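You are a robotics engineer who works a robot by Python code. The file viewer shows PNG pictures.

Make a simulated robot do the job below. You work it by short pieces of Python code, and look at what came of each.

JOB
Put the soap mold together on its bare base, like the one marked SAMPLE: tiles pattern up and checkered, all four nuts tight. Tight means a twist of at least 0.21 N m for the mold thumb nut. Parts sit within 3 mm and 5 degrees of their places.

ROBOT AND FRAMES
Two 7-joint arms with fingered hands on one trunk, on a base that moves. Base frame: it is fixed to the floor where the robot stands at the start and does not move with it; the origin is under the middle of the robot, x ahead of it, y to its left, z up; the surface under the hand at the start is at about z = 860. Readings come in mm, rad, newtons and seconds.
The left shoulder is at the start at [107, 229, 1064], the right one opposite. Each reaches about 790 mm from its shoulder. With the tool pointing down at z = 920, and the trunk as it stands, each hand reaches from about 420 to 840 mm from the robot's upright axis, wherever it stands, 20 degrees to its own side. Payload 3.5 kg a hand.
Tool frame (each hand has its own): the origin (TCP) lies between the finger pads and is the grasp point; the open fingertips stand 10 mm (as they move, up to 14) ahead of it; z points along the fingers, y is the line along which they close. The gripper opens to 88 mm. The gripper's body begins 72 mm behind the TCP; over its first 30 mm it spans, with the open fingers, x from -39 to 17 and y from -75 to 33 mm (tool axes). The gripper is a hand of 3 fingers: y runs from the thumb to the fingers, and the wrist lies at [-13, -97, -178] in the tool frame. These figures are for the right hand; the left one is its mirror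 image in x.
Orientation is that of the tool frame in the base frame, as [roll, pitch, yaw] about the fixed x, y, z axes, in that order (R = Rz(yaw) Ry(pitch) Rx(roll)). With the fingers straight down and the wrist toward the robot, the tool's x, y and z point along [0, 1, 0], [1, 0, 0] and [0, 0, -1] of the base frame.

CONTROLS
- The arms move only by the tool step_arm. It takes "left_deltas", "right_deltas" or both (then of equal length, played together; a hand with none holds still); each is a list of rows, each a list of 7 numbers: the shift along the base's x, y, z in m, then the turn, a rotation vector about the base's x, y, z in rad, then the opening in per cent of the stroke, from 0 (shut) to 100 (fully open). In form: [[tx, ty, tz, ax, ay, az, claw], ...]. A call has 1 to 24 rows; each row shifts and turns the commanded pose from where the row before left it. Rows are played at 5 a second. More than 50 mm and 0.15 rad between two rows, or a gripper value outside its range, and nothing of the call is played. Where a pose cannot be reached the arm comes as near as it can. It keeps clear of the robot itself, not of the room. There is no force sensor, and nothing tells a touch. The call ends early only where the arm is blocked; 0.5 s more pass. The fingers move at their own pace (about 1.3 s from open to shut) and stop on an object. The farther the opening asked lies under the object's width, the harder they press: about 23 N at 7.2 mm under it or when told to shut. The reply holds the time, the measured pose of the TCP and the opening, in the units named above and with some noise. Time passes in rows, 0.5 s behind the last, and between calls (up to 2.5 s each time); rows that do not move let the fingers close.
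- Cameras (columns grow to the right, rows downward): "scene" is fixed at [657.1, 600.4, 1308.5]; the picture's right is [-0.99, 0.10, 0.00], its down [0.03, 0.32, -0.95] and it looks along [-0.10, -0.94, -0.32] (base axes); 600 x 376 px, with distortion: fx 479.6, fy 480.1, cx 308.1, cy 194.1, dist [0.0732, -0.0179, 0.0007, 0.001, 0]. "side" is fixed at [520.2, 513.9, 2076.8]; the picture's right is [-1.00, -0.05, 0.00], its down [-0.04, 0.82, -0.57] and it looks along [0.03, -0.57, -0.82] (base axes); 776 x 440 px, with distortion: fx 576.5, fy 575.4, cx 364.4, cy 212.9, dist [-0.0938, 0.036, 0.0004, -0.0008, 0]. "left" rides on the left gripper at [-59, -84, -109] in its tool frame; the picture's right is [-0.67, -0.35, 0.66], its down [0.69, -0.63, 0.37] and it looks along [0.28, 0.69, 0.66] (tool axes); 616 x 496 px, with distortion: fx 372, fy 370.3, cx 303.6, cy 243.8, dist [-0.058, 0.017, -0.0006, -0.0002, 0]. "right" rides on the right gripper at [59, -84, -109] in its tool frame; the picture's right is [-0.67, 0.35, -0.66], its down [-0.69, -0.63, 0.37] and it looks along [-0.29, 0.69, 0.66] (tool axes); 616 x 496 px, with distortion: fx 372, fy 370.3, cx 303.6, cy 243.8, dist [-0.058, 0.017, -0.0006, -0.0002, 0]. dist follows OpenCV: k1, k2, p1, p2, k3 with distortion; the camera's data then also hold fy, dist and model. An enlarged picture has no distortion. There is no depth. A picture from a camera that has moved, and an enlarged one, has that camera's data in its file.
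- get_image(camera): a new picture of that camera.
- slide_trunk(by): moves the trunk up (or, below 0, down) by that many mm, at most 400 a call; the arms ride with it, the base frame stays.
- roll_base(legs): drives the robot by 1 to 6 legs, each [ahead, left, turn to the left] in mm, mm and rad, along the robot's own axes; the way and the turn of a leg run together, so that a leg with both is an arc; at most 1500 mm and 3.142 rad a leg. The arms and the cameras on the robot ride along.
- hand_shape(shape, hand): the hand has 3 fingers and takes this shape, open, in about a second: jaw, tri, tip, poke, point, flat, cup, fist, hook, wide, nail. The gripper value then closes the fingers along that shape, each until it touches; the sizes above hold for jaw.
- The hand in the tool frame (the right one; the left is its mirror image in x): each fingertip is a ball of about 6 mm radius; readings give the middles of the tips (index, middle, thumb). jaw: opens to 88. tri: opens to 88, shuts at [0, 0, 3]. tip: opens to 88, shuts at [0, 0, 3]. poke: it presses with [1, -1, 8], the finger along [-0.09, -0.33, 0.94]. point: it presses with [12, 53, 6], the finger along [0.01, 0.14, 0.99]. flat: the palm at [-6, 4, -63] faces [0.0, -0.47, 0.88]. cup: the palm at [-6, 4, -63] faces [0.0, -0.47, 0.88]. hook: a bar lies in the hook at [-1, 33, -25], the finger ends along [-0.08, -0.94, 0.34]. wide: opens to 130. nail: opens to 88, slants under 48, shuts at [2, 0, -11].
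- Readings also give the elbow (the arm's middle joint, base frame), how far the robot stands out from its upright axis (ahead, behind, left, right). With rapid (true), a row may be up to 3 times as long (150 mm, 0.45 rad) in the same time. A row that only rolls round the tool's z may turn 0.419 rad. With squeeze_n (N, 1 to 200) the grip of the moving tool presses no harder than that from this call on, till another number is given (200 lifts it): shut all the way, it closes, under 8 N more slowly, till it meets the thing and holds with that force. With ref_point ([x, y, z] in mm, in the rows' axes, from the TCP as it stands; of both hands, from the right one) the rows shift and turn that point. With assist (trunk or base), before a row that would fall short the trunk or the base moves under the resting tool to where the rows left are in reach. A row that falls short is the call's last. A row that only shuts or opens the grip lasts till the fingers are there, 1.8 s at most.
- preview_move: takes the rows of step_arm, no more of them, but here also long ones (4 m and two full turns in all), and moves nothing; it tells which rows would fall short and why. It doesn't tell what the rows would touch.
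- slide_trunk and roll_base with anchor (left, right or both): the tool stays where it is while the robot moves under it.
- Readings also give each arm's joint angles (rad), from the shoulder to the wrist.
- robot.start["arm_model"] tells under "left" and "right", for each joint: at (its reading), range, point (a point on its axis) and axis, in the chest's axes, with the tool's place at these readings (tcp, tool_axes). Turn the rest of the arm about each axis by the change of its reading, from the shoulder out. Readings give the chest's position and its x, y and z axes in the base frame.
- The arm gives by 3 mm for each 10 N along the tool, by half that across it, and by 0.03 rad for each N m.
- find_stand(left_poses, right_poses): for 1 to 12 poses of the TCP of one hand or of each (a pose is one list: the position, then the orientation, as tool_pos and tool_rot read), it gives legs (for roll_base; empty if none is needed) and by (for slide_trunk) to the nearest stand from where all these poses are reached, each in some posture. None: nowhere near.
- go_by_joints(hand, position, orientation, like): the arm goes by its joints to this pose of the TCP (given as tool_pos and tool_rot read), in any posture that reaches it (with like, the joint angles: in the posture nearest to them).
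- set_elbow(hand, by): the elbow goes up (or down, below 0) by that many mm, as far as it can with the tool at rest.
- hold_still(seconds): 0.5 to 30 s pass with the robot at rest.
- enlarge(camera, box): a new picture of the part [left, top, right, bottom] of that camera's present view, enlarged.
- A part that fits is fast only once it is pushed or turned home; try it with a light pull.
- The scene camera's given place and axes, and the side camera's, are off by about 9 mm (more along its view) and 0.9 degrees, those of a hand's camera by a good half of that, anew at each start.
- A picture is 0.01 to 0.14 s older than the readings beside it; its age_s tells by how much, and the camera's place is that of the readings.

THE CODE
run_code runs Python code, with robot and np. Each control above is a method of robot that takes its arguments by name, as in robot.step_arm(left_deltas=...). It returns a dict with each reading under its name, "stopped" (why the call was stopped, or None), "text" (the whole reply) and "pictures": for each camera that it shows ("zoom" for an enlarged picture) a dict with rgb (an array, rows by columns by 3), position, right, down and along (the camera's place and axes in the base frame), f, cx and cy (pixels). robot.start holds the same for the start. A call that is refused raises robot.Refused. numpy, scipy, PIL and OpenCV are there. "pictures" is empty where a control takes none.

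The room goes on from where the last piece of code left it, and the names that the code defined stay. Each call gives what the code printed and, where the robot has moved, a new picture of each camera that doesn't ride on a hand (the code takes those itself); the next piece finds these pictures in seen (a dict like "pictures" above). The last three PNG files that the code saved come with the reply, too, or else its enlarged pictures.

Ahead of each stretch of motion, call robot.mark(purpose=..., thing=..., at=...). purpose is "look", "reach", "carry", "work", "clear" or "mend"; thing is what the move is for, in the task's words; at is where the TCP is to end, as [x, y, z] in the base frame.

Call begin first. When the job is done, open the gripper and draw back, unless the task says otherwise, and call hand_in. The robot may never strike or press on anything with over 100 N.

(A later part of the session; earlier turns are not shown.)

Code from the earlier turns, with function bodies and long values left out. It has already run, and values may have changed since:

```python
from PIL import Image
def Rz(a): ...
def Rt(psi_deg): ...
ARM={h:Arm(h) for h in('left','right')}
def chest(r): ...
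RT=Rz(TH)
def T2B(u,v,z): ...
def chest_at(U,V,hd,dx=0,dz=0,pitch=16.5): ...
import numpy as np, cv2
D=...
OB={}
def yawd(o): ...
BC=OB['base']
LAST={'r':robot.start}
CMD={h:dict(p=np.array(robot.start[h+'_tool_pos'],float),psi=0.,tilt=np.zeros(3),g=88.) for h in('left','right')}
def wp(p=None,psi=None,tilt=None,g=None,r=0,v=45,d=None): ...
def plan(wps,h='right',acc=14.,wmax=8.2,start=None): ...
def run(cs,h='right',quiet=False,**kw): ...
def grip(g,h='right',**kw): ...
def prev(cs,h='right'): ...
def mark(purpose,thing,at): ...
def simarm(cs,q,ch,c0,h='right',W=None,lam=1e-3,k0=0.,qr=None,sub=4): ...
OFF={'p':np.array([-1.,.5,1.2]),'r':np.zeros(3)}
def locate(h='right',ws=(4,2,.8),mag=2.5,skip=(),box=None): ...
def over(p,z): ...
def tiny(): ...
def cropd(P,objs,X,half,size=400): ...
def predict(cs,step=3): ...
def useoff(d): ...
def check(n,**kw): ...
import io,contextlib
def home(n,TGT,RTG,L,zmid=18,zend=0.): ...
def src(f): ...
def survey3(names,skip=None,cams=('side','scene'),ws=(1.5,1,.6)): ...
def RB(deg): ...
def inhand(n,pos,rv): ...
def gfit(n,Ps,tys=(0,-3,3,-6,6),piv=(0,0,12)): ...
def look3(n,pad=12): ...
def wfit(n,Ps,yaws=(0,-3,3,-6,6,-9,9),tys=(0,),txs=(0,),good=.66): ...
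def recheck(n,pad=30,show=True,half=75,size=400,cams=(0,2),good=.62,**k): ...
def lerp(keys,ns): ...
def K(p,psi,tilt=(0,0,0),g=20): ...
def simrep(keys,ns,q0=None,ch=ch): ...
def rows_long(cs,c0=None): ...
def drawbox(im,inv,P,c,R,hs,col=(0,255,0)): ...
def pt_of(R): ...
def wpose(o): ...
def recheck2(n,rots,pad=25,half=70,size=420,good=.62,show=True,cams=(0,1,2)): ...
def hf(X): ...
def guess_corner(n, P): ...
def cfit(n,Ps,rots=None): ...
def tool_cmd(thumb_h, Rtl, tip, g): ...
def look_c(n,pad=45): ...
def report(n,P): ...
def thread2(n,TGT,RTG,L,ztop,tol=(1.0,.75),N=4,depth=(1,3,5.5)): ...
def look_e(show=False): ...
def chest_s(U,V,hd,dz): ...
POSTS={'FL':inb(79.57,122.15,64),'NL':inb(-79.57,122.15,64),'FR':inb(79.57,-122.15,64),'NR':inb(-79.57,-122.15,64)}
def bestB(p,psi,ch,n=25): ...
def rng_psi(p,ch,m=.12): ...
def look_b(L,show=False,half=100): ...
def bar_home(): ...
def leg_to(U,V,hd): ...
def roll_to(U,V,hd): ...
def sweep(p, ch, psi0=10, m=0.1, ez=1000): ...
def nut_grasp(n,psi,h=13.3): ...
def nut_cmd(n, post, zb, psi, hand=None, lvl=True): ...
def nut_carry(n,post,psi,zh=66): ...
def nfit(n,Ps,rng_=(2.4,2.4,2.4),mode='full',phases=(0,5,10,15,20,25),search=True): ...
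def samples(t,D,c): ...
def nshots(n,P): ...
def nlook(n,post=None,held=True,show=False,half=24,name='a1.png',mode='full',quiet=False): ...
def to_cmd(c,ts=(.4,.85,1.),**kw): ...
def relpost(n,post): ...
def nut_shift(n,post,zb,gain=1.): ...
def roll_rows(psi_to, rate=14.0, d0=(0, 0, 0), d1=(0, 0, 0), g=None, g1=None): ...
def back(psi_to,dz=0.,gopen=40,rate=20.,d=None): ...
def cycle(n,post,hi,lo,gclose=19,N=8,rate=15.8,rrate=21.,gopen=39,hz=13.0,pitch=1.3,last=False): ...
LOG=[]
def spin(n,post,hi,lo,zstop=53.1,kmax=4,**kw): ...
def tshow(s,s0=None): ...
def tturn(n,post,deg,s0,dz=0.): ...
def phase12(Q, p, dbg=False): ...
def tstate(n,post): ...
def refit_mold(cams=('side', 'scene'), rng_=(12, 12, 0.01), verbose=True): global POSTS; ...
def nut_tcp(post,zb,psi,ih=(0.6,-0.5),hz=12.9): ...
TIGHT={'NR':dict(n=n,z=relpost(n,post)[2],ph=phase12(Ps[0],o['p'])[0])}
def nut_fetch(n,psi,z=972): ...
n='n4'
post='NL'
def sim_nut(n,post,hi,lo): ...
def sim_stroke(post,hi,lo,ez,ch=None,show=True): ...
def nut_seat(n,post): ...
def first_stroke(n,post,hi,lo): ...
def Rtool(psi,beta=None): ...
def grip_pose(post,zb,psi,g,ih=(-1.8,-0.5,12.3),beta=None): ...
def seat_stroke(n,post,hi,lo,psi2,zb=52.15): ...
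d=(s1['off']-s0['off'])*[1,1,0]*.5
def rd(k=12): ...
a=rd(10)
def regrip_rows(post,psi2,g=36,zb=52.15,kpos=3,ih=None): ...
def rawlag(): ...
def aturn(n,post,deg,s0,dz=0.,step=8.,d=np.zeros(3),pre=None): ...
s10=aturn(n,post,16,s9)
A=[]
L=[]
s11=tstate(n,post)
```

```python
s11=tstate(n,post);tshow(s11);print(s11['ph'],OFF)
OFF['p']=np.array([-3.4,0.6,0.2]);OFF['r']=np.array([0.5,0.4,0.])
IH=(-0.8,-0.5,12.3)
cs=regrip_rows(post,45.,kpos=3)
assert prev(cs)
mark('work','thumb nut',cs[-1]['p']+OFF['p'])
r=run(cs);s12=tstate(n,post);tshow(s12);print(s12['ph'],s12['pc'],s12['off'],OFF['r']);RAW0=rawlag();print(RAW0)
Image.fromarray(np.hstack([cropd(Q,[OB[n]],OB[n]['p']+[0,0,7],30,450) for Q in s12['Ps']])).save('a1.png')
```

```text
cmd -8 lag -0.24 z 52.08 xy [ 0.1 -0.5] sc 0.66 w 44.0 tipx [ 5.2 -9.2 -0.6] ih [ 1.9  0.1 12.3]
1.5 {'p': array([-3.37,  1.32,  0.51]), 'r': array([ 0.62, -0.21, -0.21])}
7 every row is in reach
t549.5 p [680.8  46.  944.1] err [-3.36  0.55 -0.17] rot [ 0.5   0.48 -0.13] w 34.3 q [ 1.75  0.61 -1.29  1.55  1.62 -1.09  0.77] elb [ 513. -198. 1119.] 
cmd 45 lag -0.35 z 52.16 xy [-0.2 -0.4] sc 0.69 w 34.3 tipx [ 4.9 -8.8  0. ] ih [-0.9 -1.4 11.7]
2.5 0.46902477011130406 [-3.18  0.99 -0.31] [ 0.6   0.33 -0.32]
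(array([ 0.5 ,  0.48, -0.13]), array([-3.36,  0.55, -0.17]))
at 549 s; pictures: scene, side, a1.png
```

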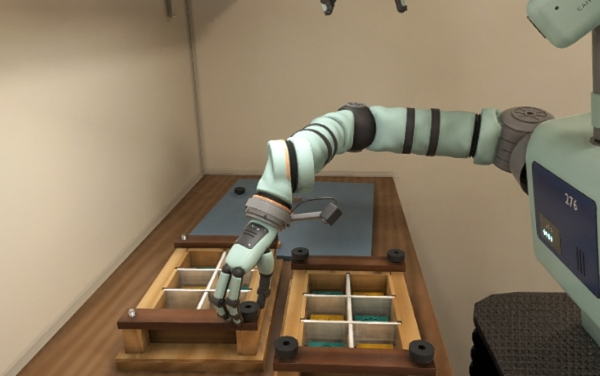

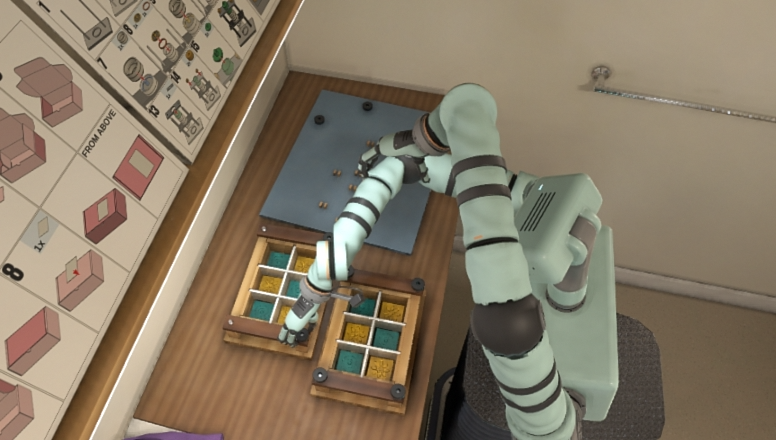

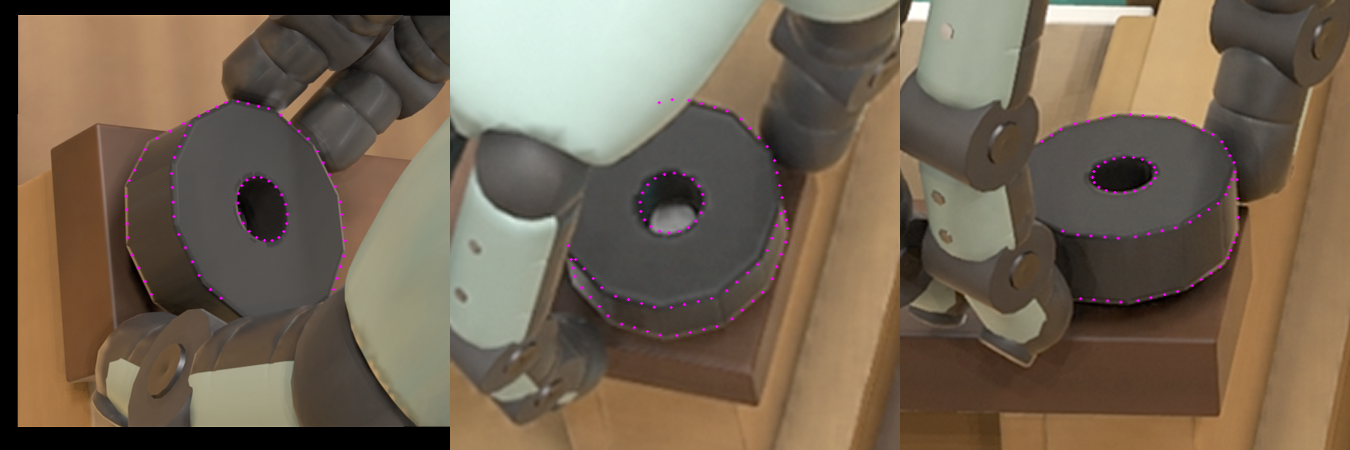

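```python
AXC=OB[n]['p']-s12['off'];AXC[2]=CMD['right']['p'][2]
s13=aturn(n,post,24,s12,pre=10)
```

```text
cmd 21 lag -0.01 z 52.06 xy [-0.1 -0.2] sc 0.62 w 21.6 tipx [ 6.1 -9.9 -6.8] ih [-1.8  0.3 12.3] | hand 24.0 nut 1.5
   raw rot [ 0.99  0.31 -0.02] pos err [-3.97  0.53 -0.57] give in tool [ 0.21 -0.58  0.4 ] tips [[6.1, 15.6, 2.7], [-9.9, 16.3, 2.5], [-6.8, -17.2, 1.1]] ph 1.0 pc 0.40
at 551 s; pictures: scene, side, a1.png
```

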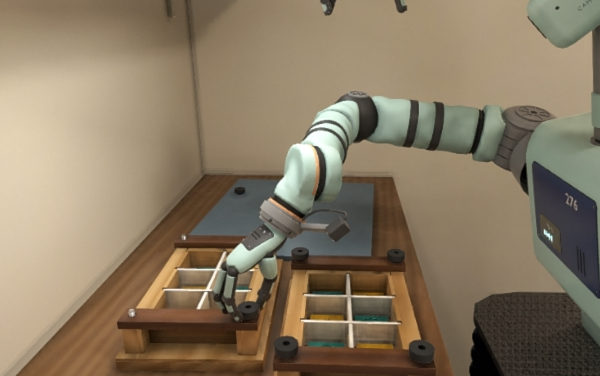

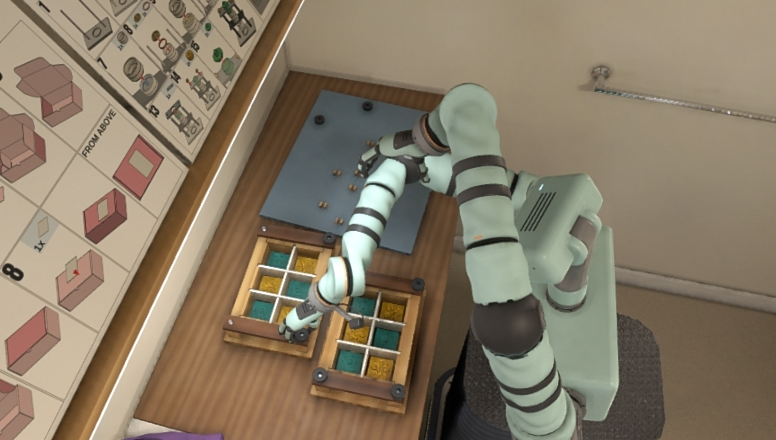

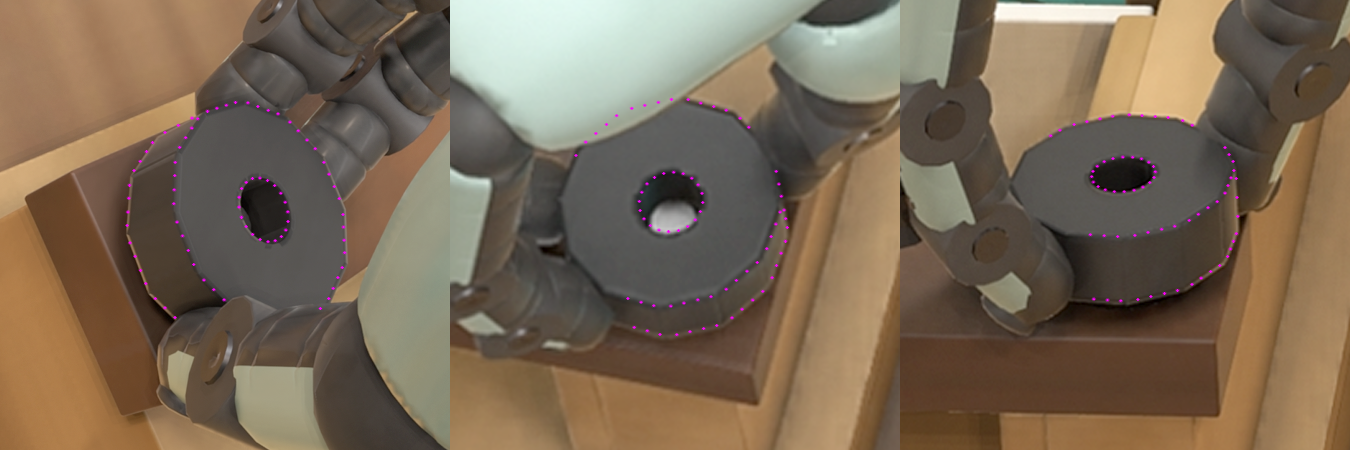

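```python
s14=aturn(n,post,12,s13)
```

```text
cmd 9 lag 0.40 z 52.00 xy [-0.1 -0.4] sc 0.65 w 20.6 tipx [ 7.1 -9.4 -6.8] ih [-0.6 -0.1 12.6] | hand 12.0 nut 3.0
   raw rot [0.89 0.31 0.46] pos err [-3.61  0.35 -0.77] give in tool [-0.15 -0.27  0.6 ] tips [[7.1, 15.8, 2.4], [-9.4, 15.6, 1.7], [-6.8, -17.2, 1.1]] ph 28.0 pc 0.41
at 552 s; pictures: scene, side, a1.png
```

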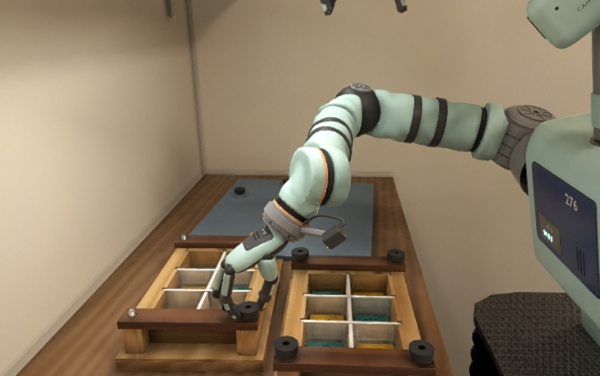

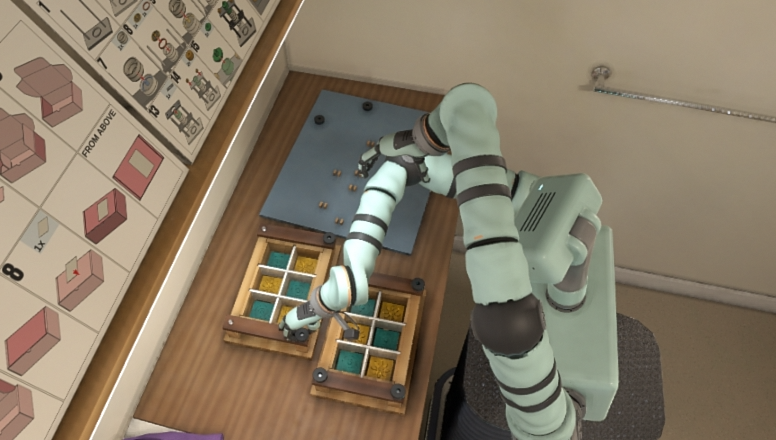

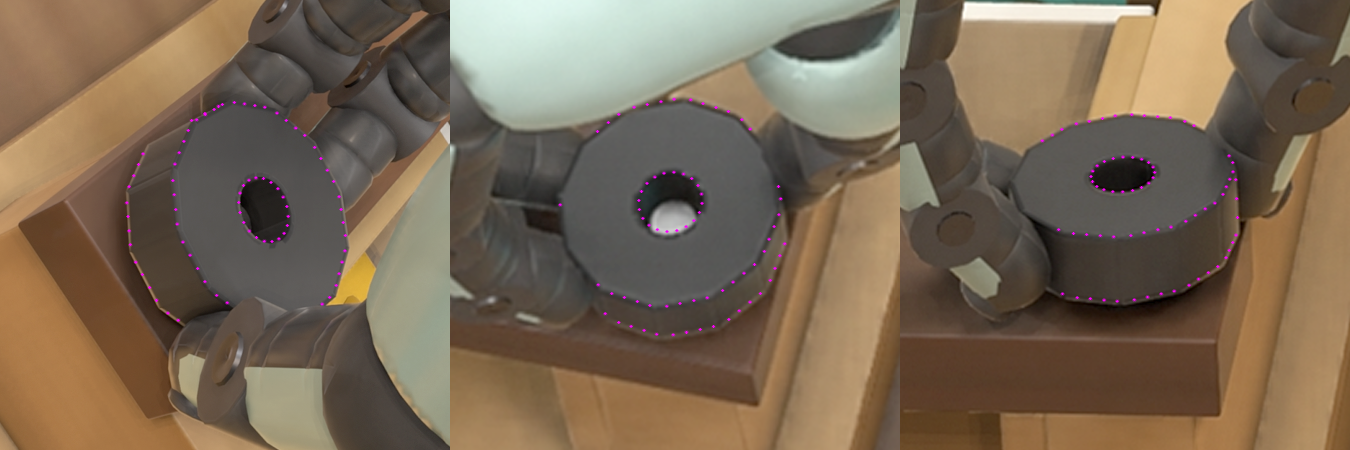

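```python
L14=rawlag()
mark('clear','thumb nut',POSTS[post]+[0,0,1])
r=grip(42);s15=tstate(n,post);tshow(s15,s14);L15=rawlag();print(L14,L15,OFF,s15['ph'])
print('spring-back raw %.2f cam %.2f deg'%(L14[0][2]-L15[0][2],s14['psi']-s15['psi']))
Pb=refit_mold();tiny()
```

```text
t553.8 p [681.3  46.3 945.6] err [-3.61  1.05  1.33] rot [ 0.81  0.41 -0.05] w 42.8 q [ 1.92  0.54 -1.46  1.61  1.48 -1.4   1.74] elb [ 513. -161. 1160.] 
cmd 9 lag -0.08 z 52.13 xy [ 0.1 -0.5] sc 0.66 w 42.8 tipx [ 5.2 -8.4 -0.4] ih [-1.2 -0.6 13.6] | hand 0.0 nut 0.5
(array([0.89, 0.31, 0.46]), array([-3.61,  0.35, -0.77])) (array([ 0.81,  0.41, -0.05]), array([-3.61,  1.05,  1.33])) {'p': array([-3.79,  0.81,  1.48]), 'r': array([ 1.09,  0.22, -0.03])} 27.5
spring-back raw 0.52 cam 0.48 deg
base [742.24 -86.9  880.  ] -8.35 moved [0.11 0.02 0.  ] 0.04 sc 0.77
at 554 s; pictures: scene, side
```

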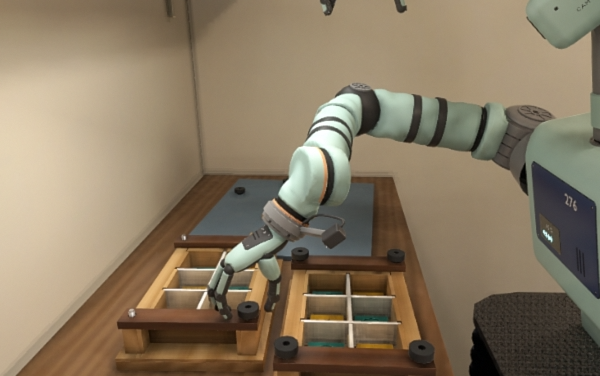

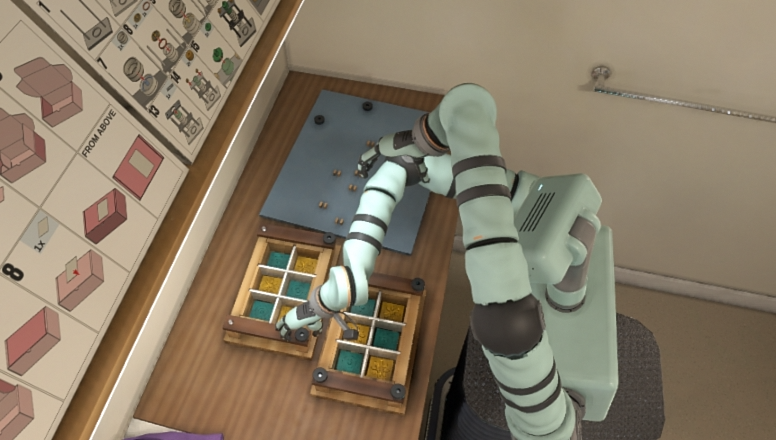

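```python
TIGHT['NL']=dict(z=52.1,phase=(s15['ph']-yawd(BC))%30,tq=.29)
n='n3';post='NR';o=OB[n];print(relpost(n,post),yawd(o)%30,TIGHT)
NBIAS=relpost(n,post)*[1,1,0]
OFF['p']=np.array([-3.3,0.7,0.2]);OFF['r']=np.array([0.4,0.4,0.])
c=grip_pose(post,52.2,60.,38,ih=IH);print(c)
mark('reach','thumb nut',c['p']+OFF['p'])
cs=plan([wp(over(CMD['right']['p'],969),r=9),wp(over(c['p'],969),c['psi'],c['tilt'],g=42,r=9),wp(c['p'],g=40,v=12)]);predict(cs);assert prev(cs);print(len(cs))
for x in cs: print(x['p'],round(x['psi'],1),x['g'])
```

```text
[-0.14  0.18 52.34] 18.591581237741266 {'NR': {'n': 'n3', 'z': np.float64(52.342062326944756), 'ph': np.float64(15.5)}, 'NL': {'z': 52.1, 'phase': np.float64(5.847629207004033), 'tq': 0.29}}
{'p': array([ 648.48, -195.96,  944.32]), 'psi': 60.02315576018226, 'tilt': array([ 0.03, -0.03, -0.  ]), 'g': 38}
pred end [ 1.45  1.22 -1.09  1.71  2.21 -1.13 -0.16] elb [ 431. -370. 1111.] minz 1111 minV -370 margin 0.62 j5 err 0.0
11 every row is in reach
11
[684.91  45.25 955.4 ] 9.0 42.0
[683.07  33.12 969.  ] 11.6 42.0
[678.32   1.63 969.  ] 18.2 42.0
[672.74 -35.31 969.  ] 26.1 42.0
[667.16 -72.25 969.  ] 33.9 42.0
[ 661.58 -109.19  969.  ] 41.7 42.0
[ 656.01 -146.08  969.  ] 49.5 42.0
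[ 651.42 -176.48  969.  ] 55.9 42.0
[ 648.61 -195.06  965.08] 59.8 41.682578818630766
[ 648.48 -195.96  952.86] 60.0 40.692283155179716
[ 648.48 -195.96  944.32] 60.0 40.0
at 554 s; pictures: scene, side
```

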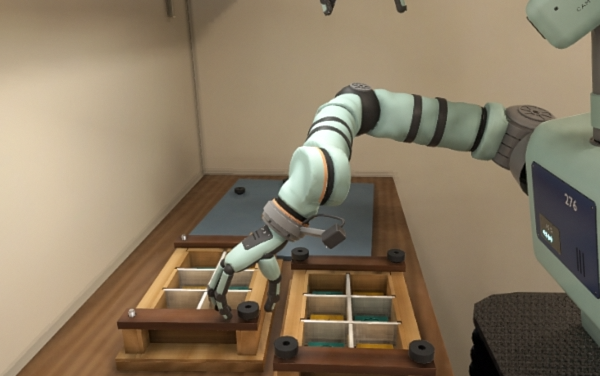

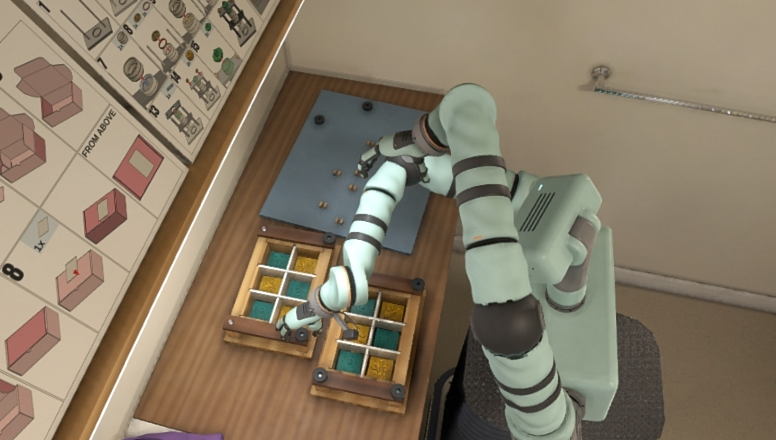

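```python
r=run(cs);t0=tstate(n,post);tshow(t0);print(t0['ph'],t0['pc'],t0['off'],OFF['r']);RAW0=rawlag();print(RAW0)
Image.fromarray(np.hstack([cropd(Q,[OB[n]],OB[n]['p']+[0,0,7],30,450) for Q in t0['Ps']])).save('a1.png')
```

```text
t557.1 p [ 644.5 -195.   945.2] err [-3.98  0.96  0.88] rot [ 0.19  0.72 -0.06] w 40.3 q [ 1.44  1.21 -1.07  1.7   2.21 -1.16 -0.14] elb [ 435. -370. 1112.] 
cmd 60 lag -0.10 z 52.30 xy [-0.4 -0.1] sc 0.69 w 40.3 tipx [ 5.7 -8.8 -0.5] ih [-0.7 -1.1 13. ]
17.5 0.46864837229806877 [-3.39  0.62  1.03] [ 0.22  0.77 -0.07]
(array([ 0.19,  0.72, -0.06]), array([-3.98,  0.96,  0.88]))
at 557 s; pictures: scene, side, a1.png
```

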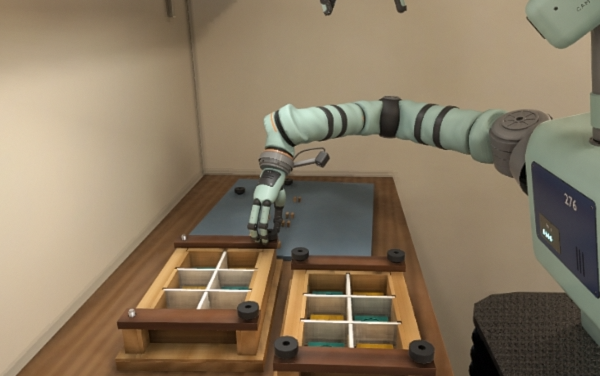

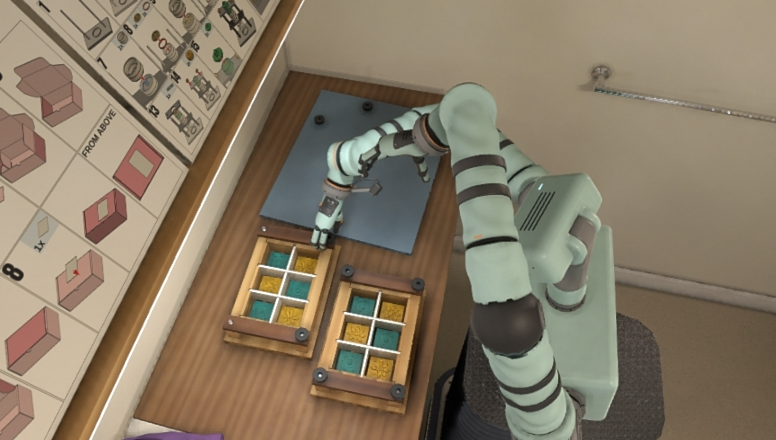

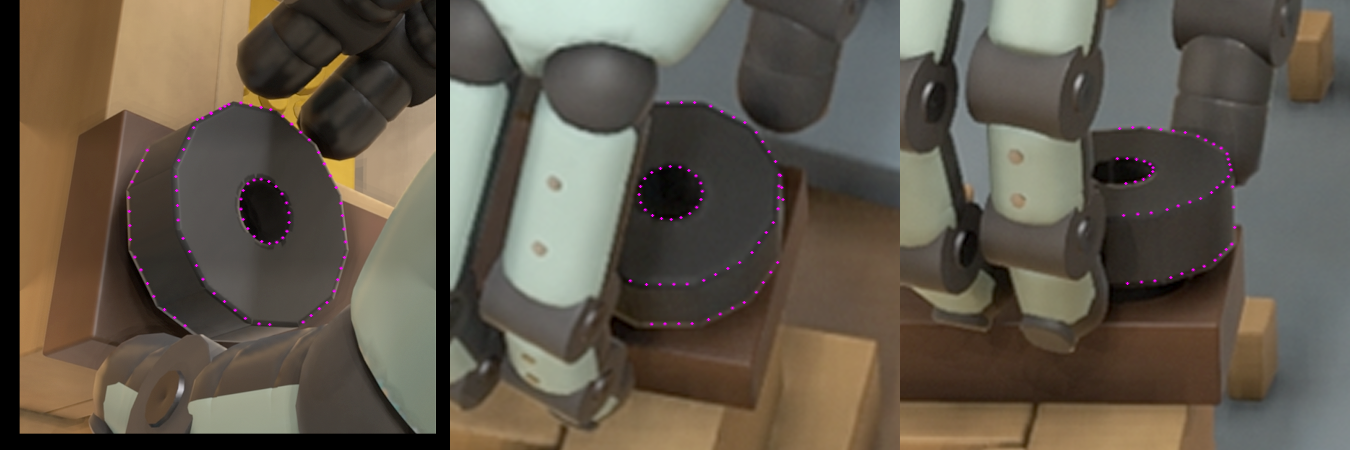

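```python
def aturn(n,post,deg,s0,dz=0.,step=8.,d=np.zeros(3),pre=None,dpre=None):
    global AXC
    c=CMD['right'];k=int(np.ceil(deg/step));ax=AXC;cs=[]
    if dpre is not None: c=dict(c,p=c['p']+dpre,g=min(c['g'],34));cs.append(c)
    if pre is not None: c=dict(c,g=pre);cs.append(c)
    for i in range(1,k+1):
        a=-np.radians(deg*i/k);Q=Rz(a)
        cs.append(dict(c,psi=c['psi']-deg*i/k,tilt=Q@c['tilt'],p=ax+Q@(c['p']+d*i/k-ax)-[0,0,dz*i/k]))
    r=run(cs,quiet=True,squeeze_n=200);s=tstate(n,post);tshow(s,s0);s['raw']=rawlag()
    print('   raw rot',s['raw'][0],'pos err',s['raw'][1],'give in tool',(Rt(s['cmd']).T@(s['raw'][1]-RAW0[1])).round(2),'tips',s['tips'].tolist(),'ph',s['ph'],'pc %.2f'%s['pc'])
    Image.fromarray(np.hstack([cropd(Q,[OB[n]],OB[n]['p']+[0,0,7],30,450) for Q in s['Ps']])).save('a1.png');return s
AXC=OB[n]['p']-t0['off'];AXC[2]=CMD['right']['p'][2]
mark('work','thumb nut',POSTS[post]+[0,0,0.5])
t1=aturn(n,post,24,t0,pre=10,dpre=np.array([0,0,-1.0]))
```

```text
cmd 36 lag 0.10 z 52.00 xy [-0.2 -0.2] sc 0.63 w 19.5 tipx [  4.8 -10.4  -6.2] ih [-1.6 -1.2 11.7] | hand 24.0 nut 0.5
   raw rot [ 1.04  0.57 -0.01] pos err [-4.27  1.43  0.88] give in tool [0.55 0.04 0.  ] tips [[4.8, 15.1, 3.6], [-10.4, 16.0, 2.3], [-6.2, -18.1, 1.6]] ph 17.0 pc 0.33
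at 559 s; pictures: scene, side, a1.png
```

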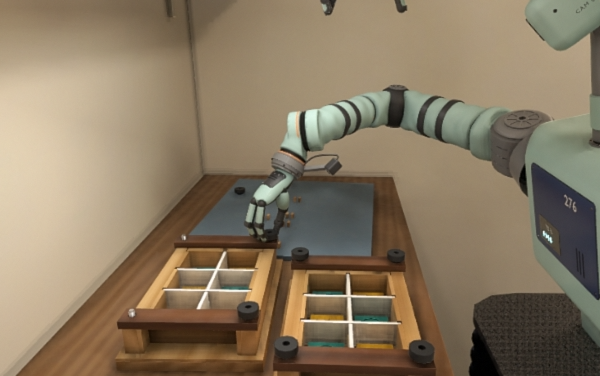

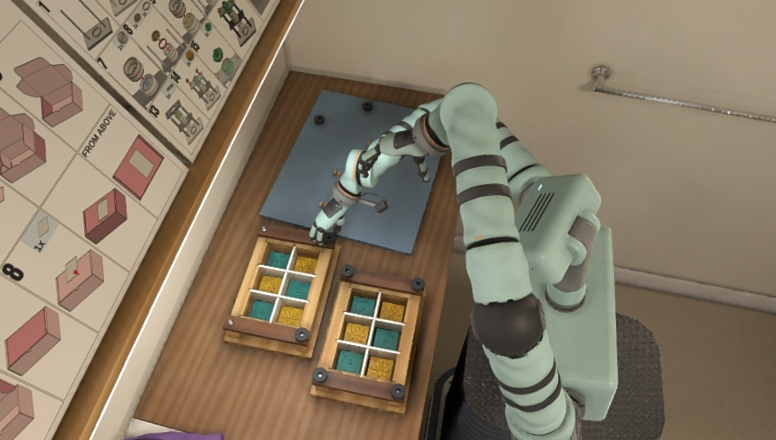

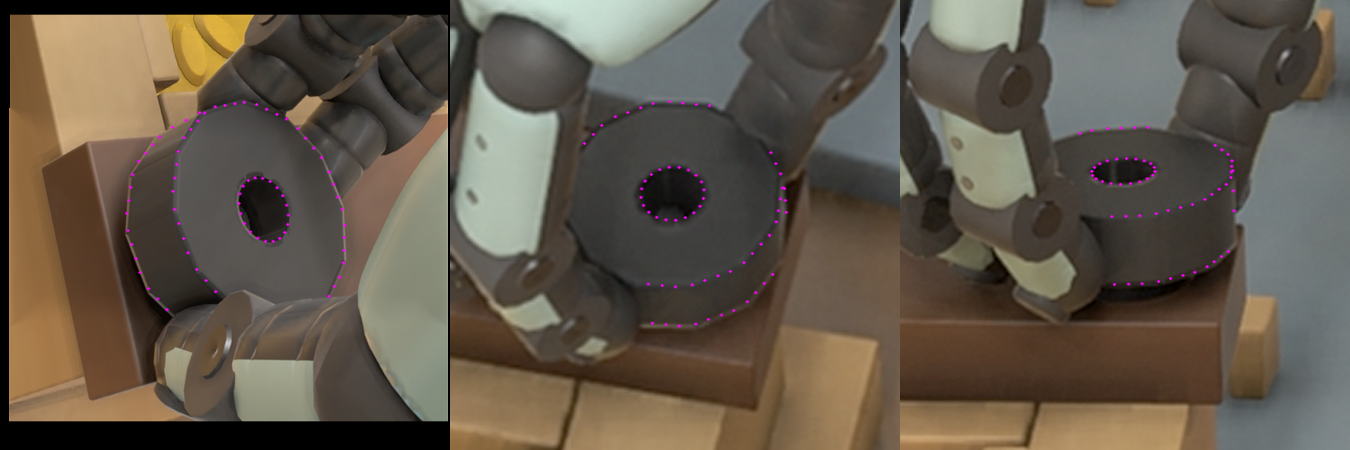

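```python
t2=aturn(n,post,12,t1)
```

```text
cmd 24 lag 0.46 z 52.05 xy [-0.5 -0. ] sc 0.63 w 20.1 tipx [ 5.9 -9.3 -3.2] ih [-2.6 -0.7 12. ] | hand 12.0 nut 2.5
   raw rot [1.15 0.04 0.36] pos err [-3.96  1.48  0.48] give in tool [0.47 0.23 0.4 ] tips [[5.9, 15.1, 2.6], [-9.3, 17.1, 3.1], [-3.2, -17.9, 2.7]] ph 14.5 pc 0.45
at 560 s; pictures: scene, side, a1.png
```

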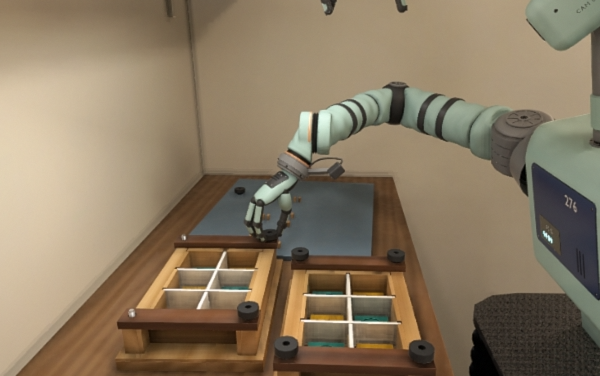

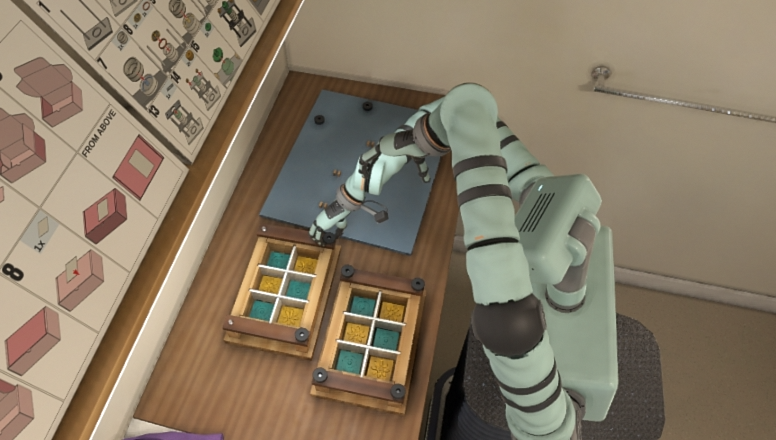

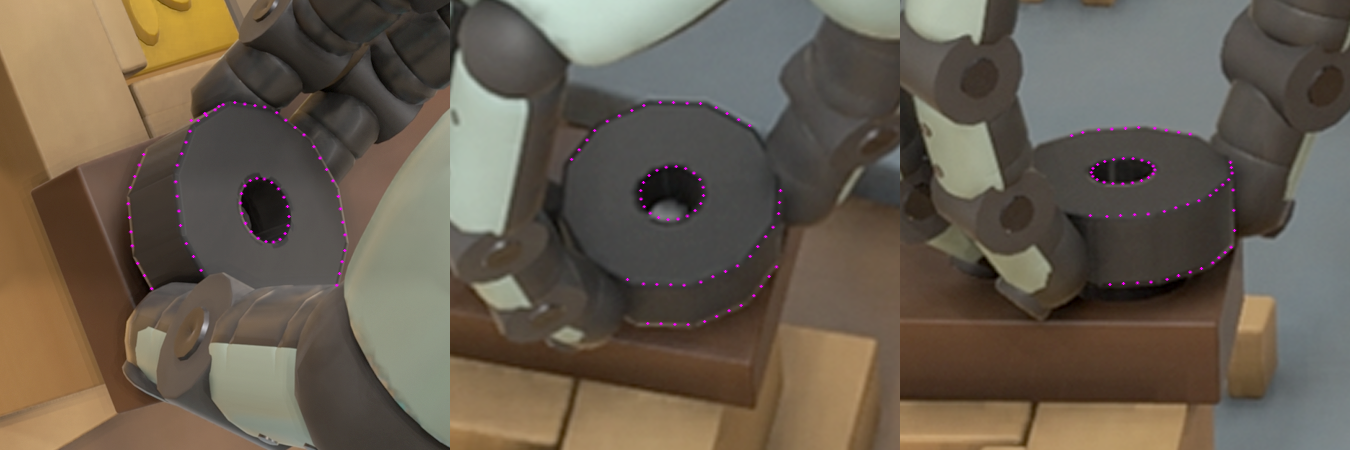

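```python
La=rawlag()
mark('clear','thumb nut',POSTS[post]+[0,0,1])
r=grip(42);t3=tstate(n,post);tshow(t3,t2);Lb=rawlag();print(La,Lb,OFF,t3['ph'])
print('spring-back raw %.2f cam %.2f deg'%(La[0][2]-Lb[0][2],t2['psi']-t3['psi']))
Pb=refit_mold();tiny()
```

```text
t561.3 p [ 644.8 -195.3  944.6] err [-4.26  0.68  1.28] rot [ 0.9   0.18 -0.21] w 41.5 q [ 1.58  1.3  -1.25  1.97  1.6  -1.04  0.88] elb [ 419. -378. 1140.] 
cmd 24 lag -0.08 z 52.24 xy [-0.1 -0.2] sc 0.65 w 41.5 tipx [ 5.1 -9.6 -0.9] ih [-1.  -1.1 11.9] | hand 0.0 nut -1.5
(array([1.15, 0.04, 0.36]), array([-3.96,  1.48,  0.48])) (array([ 0.9 ,  0.18, -0.21]), array([-4.26,  0.68,  1.28])) {'p': array([-3.28,  0.64,  0.88]), 'r': array([ 0.98,  0.06, -0.04])} 16.0
spring-back raw 0.57 cam 0.54 deg
base [742.21 -86.9  880.  ] -8.36 moved [-0.03  0.    0.  ] -0.02 sc 0.72
at 561 s; pictures: scene, side
```

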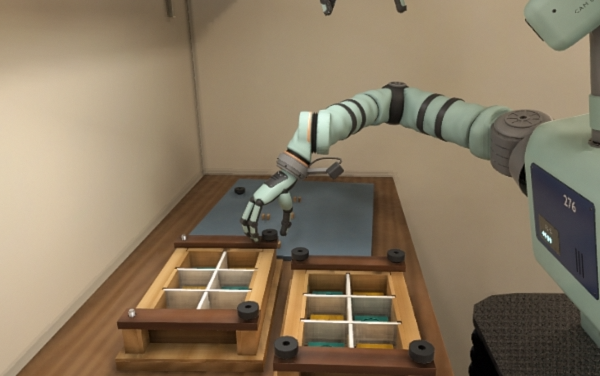

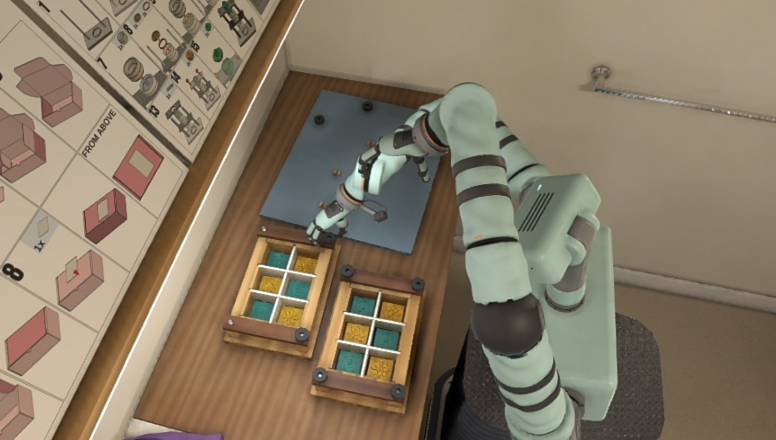

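```python
TIGHT['NR']=dict(z=52.2,phase=(t3['ph']-yawd(BC))%30,tq=.32)
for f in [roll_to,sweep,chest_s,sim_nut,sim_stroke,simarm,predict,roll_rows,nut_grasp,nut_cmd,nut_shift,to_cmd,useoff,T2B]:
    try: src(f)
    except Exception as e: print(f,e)
print(POSTS,OB['n1']['p'],OB['n2']['p'],RT)
```

```text
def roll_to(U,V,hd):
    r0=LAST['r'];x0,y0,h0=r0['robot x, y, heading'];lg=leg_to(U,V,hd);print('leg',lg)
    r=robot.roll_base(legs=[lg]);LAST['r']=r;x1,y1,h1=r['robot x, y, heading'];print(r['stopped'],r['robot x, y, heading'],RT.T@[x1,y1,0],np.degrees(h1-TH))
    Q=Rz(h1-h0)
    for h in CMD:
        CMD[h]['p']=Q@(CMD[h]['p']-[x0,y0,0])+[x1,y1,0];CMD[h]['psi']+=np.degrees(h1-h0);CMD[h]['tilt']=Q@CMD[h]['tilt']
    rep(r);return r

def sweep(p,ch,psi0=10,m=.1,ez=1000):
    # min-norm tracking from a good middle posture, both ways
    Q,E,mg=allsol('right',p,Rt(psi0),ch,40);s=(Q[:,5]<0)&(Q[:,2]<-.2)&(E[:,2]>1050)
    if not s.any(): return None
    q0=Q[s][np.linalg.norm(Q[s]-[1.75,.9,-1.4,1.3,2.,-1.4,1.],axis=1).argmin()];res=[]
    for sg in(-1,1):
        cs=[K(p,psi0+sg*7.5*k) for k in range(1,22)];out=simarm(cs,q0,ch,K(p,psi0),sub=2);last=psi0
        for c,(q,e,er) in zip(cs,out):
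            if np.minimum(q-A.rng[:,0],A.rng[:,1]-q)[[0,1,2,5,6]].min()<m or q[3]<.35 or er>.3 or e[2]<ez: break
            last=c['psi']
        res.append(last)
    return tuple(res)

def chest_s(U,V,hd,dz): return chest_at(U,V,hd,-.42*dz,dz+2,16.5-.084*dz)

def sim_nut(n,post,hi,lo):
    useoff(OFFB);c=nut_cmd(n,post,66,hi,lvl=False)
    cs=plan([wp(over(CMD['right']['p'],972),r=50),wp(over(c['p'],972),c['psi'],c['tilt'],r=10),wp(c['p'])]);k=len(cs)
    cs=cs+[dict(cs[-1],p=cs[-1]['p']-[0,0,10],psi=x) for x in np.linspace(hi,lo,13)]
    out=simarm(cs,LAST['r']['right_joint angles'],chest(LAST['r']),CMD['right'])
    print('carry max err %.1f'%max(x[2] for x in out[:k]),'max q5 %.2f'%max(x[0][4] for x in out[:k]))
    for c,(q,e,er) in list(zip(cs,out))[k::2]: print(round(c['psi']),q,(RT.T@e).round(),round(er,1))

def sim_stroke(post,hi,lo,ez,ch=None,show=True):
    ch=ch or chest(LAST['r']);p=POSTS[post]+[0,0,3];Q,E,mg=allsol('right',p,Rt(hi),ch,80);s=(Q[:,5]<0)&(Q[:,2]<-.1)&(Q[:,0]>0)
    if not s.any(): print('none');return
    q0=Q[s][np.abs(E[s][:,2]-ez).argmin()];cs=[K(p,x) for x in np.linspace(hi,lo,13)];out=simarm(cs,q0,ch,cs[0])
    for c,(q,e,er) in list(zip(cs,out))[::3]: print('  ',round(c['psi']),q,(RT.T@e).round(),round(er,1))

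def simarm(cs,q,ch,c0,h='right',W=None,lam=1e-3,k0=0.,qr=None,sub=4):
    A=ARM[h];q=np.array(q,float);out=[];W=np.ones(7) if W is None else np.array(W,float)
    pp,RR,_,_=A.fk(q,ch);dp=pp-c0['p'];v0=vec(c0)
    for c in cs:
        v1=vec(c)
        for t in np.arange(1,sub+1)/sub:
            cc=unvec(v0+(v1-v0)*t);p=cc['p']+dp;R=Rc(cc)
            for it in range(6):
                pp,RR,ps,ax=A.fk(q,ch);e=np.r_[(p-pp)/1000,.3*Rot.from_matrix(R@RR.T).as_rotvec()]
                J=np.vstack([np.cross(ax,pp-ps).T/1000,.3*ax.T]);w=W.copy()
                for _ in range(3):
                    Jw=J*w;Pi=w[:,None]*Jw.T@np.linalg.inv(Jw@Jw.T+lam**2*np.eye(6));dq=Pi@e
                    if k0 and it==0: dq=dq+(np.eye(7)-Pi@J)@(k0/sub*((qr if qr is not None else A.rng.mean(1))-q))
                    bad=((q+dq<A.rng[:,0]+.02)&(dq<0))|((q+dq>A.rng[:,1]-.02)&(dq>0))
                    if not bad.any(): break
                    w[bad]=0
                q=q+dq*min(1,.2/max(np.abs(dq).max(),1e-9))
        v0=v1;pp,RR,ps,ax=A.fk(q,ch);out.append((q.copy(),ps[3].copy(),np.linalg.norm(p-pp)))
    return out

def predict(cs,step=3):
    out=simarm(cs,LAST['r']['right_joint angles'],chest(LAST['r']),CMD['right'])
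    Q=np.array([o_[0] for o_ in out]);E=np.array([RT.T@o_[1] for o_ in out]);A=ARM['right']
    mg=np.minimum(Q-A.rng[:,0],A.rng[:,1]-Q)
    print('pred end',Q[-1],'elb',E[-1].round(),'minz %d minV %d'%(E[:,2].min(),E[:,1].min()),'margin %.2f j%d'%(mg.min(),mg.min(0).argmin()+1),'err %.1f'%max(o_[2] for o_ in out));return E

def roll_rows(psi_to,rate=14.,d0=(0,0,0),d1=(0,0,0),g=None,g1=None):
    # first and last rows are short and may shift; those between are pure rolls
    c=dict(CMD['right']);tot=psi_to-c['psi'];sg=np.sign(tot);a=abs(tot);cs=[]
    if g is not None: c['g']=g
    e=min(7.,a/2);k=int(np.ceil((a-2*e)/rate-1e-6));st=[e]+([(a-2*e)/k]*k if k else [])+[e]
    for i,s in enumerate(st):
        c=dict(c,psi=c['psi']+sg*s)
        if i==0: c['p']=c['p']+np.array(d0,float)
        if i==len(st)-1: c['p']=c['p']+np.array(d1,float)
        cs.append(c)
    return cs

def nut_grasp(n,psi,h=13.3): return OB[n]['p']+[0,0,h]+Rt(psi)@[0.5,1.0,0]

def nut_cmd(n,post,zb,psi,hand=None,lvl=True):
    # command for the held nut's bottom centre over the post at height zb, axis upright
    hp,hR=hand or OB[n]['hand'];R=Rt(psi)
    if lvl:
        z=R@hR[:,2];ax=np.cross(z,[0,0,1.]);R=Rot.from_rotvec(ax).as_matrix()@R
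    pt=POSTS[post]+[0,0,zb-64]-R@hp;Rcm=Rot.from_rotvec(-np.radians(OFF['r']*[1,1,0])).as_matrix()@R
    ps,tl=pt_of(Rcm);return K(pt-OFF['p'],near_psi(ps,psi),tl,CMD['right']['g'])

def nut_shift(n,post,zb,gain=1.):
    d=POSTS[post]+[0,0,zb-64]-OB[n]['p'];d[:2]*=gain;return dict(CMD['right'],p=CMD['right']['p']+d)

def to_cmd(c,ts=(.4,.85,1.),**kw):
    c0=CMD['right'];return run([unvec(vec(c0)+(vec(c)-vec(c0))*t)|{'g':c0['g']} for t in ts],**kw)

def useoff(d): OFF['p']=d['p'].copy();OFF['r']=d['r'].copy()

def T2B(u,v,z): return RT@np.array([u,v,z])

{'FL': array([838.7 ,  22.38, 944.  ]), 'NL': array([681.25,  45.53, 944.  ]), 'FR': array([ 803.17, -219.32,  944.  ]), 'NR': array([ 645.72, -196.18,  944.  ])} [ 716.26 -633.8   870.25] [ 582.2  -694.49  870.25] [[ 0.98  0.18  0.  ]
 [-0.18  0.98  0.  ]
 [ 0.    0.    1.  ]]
at 561 s; pictures: none, as the robot has not moved
```

```python
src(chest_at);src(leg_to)
for st in [(115,70,12.7,-40),(115,110,12.7,-40),(115,90,12.7,-40),(115,70,20,-40),(115,110,20,-40),(115,70,12.7,-80),(115,110,12.7,-80),(115,70,27,-40),(115,70,20,-80)]:
    ch=chest_s(*st);print(st,[ (k,sweep(POSTS[k]+[0,0,3],ch)) for k in('FL','FR')],[(k,sweep(OB[k]['p']+[0,0,13],ch,psi0=-55,ez=960)) for k in('n1','n2')])
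Image.fromarray(robot.get_image(camera='left')['pictures']['left']['rgb']).save('a1.png')
```

```text
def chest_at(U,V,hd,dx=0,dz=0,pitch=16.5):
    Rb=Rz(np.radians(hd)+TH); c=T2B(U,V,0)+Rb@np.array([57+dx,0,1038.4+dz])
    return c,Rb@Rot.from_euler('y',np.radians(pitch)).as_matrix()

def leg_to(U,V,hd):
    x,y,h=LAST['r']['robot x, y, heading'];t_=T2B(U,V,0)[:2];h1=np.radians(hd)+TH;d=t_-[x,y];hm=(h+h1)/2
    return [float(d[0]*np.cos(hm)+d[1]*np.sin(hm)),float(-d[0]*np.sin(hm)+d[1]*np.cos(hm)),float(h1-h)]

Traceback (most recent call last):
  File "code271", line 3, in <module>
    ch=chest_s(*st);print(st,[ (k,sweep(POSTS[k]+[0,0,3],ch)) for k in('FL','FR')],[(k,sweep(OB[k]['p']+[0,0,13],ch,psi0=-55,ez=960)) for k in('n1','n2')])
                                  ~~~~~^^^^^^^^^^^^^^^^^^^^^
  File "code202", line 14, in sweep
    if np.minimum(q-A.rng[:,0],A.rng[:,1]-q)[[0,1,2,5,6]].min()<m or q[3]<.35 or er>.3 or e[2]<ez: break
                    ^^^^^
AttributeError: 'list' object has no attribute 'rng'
at 561 s; pictures: none, as the robot has not moved
```

```python
A=ARM['right']
for st in [(115,70,12.7,-40),(115,110,12.7,-40),(115,90,12.7,-40),(115,70,20,-40),(115,110,20,-40),(115,70,12.7,-80),(115,110,12.7,-80),(115,70,27,-40),(115,70,20,-80)]:
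    ch=chest_s(*st);print(st,[ (k,sweep(POSTS[k]+[0,0,3],ch)) for k in('FL','FR')],[(k,sweep(OB[k]['p']+[0,0,13],ch,psi0=-55,ez=960)) for k in('n1','n2')])
Image.fromarray(robot.get_image(camera='left')['pictures']['left']['rgb']).save('a1.png')
print(type(L),type(a),type(c),type(e),type(d),type(D))
```

```text
(115, 70, 12.7, -40) [('FL', (-57.5, 77.5)), ('FR', (-87.5, 92.5))] [('n1', (-100.0, -2.5)), ('n2', (-137.5, -10.0))]
(115, 110, 12.7, -40) [('FL', (-72.5, 85.0)), ('FR', (-87.5, 92.5))] [('n1', (-85.0, -25.0)), ('n2', (-122.5, -25.0))]
(115, 90, 12.7, -40) [('FL', (-65.0, 85.0)), ('FR', (-87.5, 92.5))] [('n1', (-92.5, -10.0)), ('n2', (-130.0, -17.5))]
(115, 70, 20, -40) [('FL', (-72.5, 92.5)), ('FR', (-72.5, 100.0))] [('n1', (-107.5, -2.5)), ('n2', (-137.5, -10.0))]
(115, 110, 20, -40) [('FL', (-72.5, 100.0)), ('FR', (-80.0, 92.5))] [('n1', (-92.5, -25.0)), ('n2', (-122.5, -32.5))]
(115, 70, 12.7, -80) [('FL', (-57.5, 85.0)), ('FR', (-80.0, 92.5))] [('n1', (-107.5, -2.5)), ('n2', (-137.5, -2.5))]
(115, 110, 12.7, -80) [('FL', (-72.5, 92.5)), ('FR', (-87.5, 92.5))] [('n1', (-92.5, -25.0)), ('n2', (-122.5, -25.0))]
(115, 70, 27, -40) [('FL', (-65.0, 115.0)), ('FR', (-72.5, 92.5))] [('n1', (-107.5, -17.5)), ('n2', (-137.5, -10.0))]
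(115, 70, 20, -80) [('FL', (-72.5, 100.0)), ('FR', (-72.5, 85.0))] [('n1', (-115.0, -2.5)), ('n2', (-137.5, -2.5))]
<class 'list'> <class 'NoneType'> <class 'dict'> <class 'dict'> <class 'numpy.ndarray'> <class 'dict'>
at 561 s; pictures: a1.png
```

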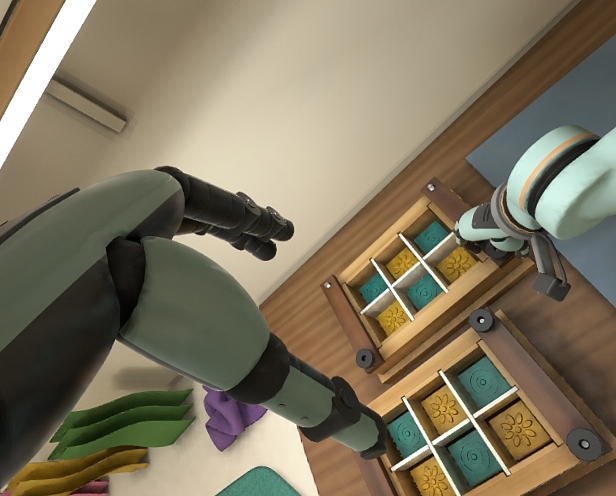

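```python
Image.fromarray(robot.enlarge(camera='side',box=[380,220,700,440])['pictures']['zoom']['rgb']).save('a1.png')
Image.fromarray(robot.enlarge(camera='scene',box=[380,230,600,376])['pictures']['zoom']['rgb']).save('a2.png')
print(LAST['r']['stands out'],LAST['r']['robot x, y, heading'],chest(LAST['r']),chest_s(116.8,70,1.8,50))
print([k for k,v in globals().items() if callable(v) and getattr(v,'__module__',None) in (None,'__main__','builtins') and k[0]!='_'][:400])
```

```text
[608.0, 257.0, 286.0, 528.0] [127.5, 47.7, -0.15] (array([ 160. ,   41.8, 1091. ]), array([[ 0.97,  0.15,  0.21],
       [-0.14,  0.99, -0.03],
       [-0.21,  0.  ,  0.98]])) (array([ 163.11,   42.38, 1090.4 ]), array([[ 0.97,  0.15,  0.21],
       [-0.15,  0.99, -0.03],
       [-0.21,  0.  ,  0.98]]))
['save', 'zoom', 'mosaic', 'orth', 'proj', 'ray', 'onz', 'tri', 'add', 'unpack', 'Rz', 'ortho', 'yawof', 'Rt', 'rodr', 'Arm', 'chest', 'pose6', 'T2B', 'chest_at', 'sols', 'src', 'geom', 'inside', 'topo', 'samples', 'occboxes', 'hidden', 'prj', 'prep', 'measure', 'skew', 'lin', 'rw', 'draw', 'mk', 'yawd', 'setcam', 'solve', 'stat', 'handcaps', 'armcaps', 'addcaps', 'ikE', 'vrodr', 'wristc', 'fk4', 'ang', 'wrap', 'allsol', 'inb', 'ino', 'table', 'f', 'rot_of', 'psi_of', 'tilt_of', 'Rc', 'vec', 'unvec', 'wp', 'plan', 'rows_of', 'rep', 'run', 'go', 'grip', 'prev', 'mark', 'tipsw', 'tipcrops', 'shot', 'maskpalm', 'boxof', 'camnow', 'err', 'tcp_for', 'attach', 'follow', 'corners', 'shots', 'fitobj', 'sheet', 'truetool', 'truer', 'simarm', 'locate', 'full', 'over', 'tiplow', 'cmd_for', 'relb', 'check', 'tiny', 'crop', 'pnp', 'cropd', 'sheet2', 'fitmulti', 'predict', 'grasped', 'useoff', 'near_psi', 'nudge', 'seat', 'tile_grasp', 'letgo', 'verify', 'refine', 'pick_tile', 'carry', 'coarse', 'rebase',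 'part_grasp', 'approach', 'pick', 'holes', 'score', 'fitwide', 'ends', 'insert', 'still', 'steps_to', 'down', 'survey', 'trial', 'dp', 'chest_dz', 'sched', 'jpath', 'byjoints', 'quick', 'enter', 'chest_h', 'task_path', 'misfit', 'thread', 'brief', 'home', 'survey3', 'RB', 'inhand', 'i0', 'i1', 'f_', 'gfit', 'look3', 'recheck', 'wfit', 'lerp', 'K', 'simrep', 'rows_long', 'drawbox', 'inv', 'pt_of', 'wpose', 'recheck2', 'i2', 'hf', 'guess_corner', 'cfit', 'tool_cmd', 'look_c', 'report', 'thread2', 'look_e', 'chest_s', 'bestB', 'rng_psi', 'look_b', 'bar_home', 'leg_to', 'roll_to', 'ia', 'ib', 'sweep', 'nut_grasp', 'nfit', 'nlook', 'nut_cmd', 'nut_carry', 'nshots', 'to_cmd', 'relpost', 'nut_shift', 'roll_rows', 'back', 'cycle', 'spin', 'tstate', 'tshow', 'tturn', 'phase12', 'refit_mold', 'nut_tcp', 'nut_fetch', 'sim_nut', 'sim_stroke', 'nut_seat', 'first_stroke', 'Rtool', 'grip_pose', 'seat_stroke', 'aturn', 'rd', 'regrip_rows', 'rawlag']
at 561 s; pictures: a1.png, a2.png
```

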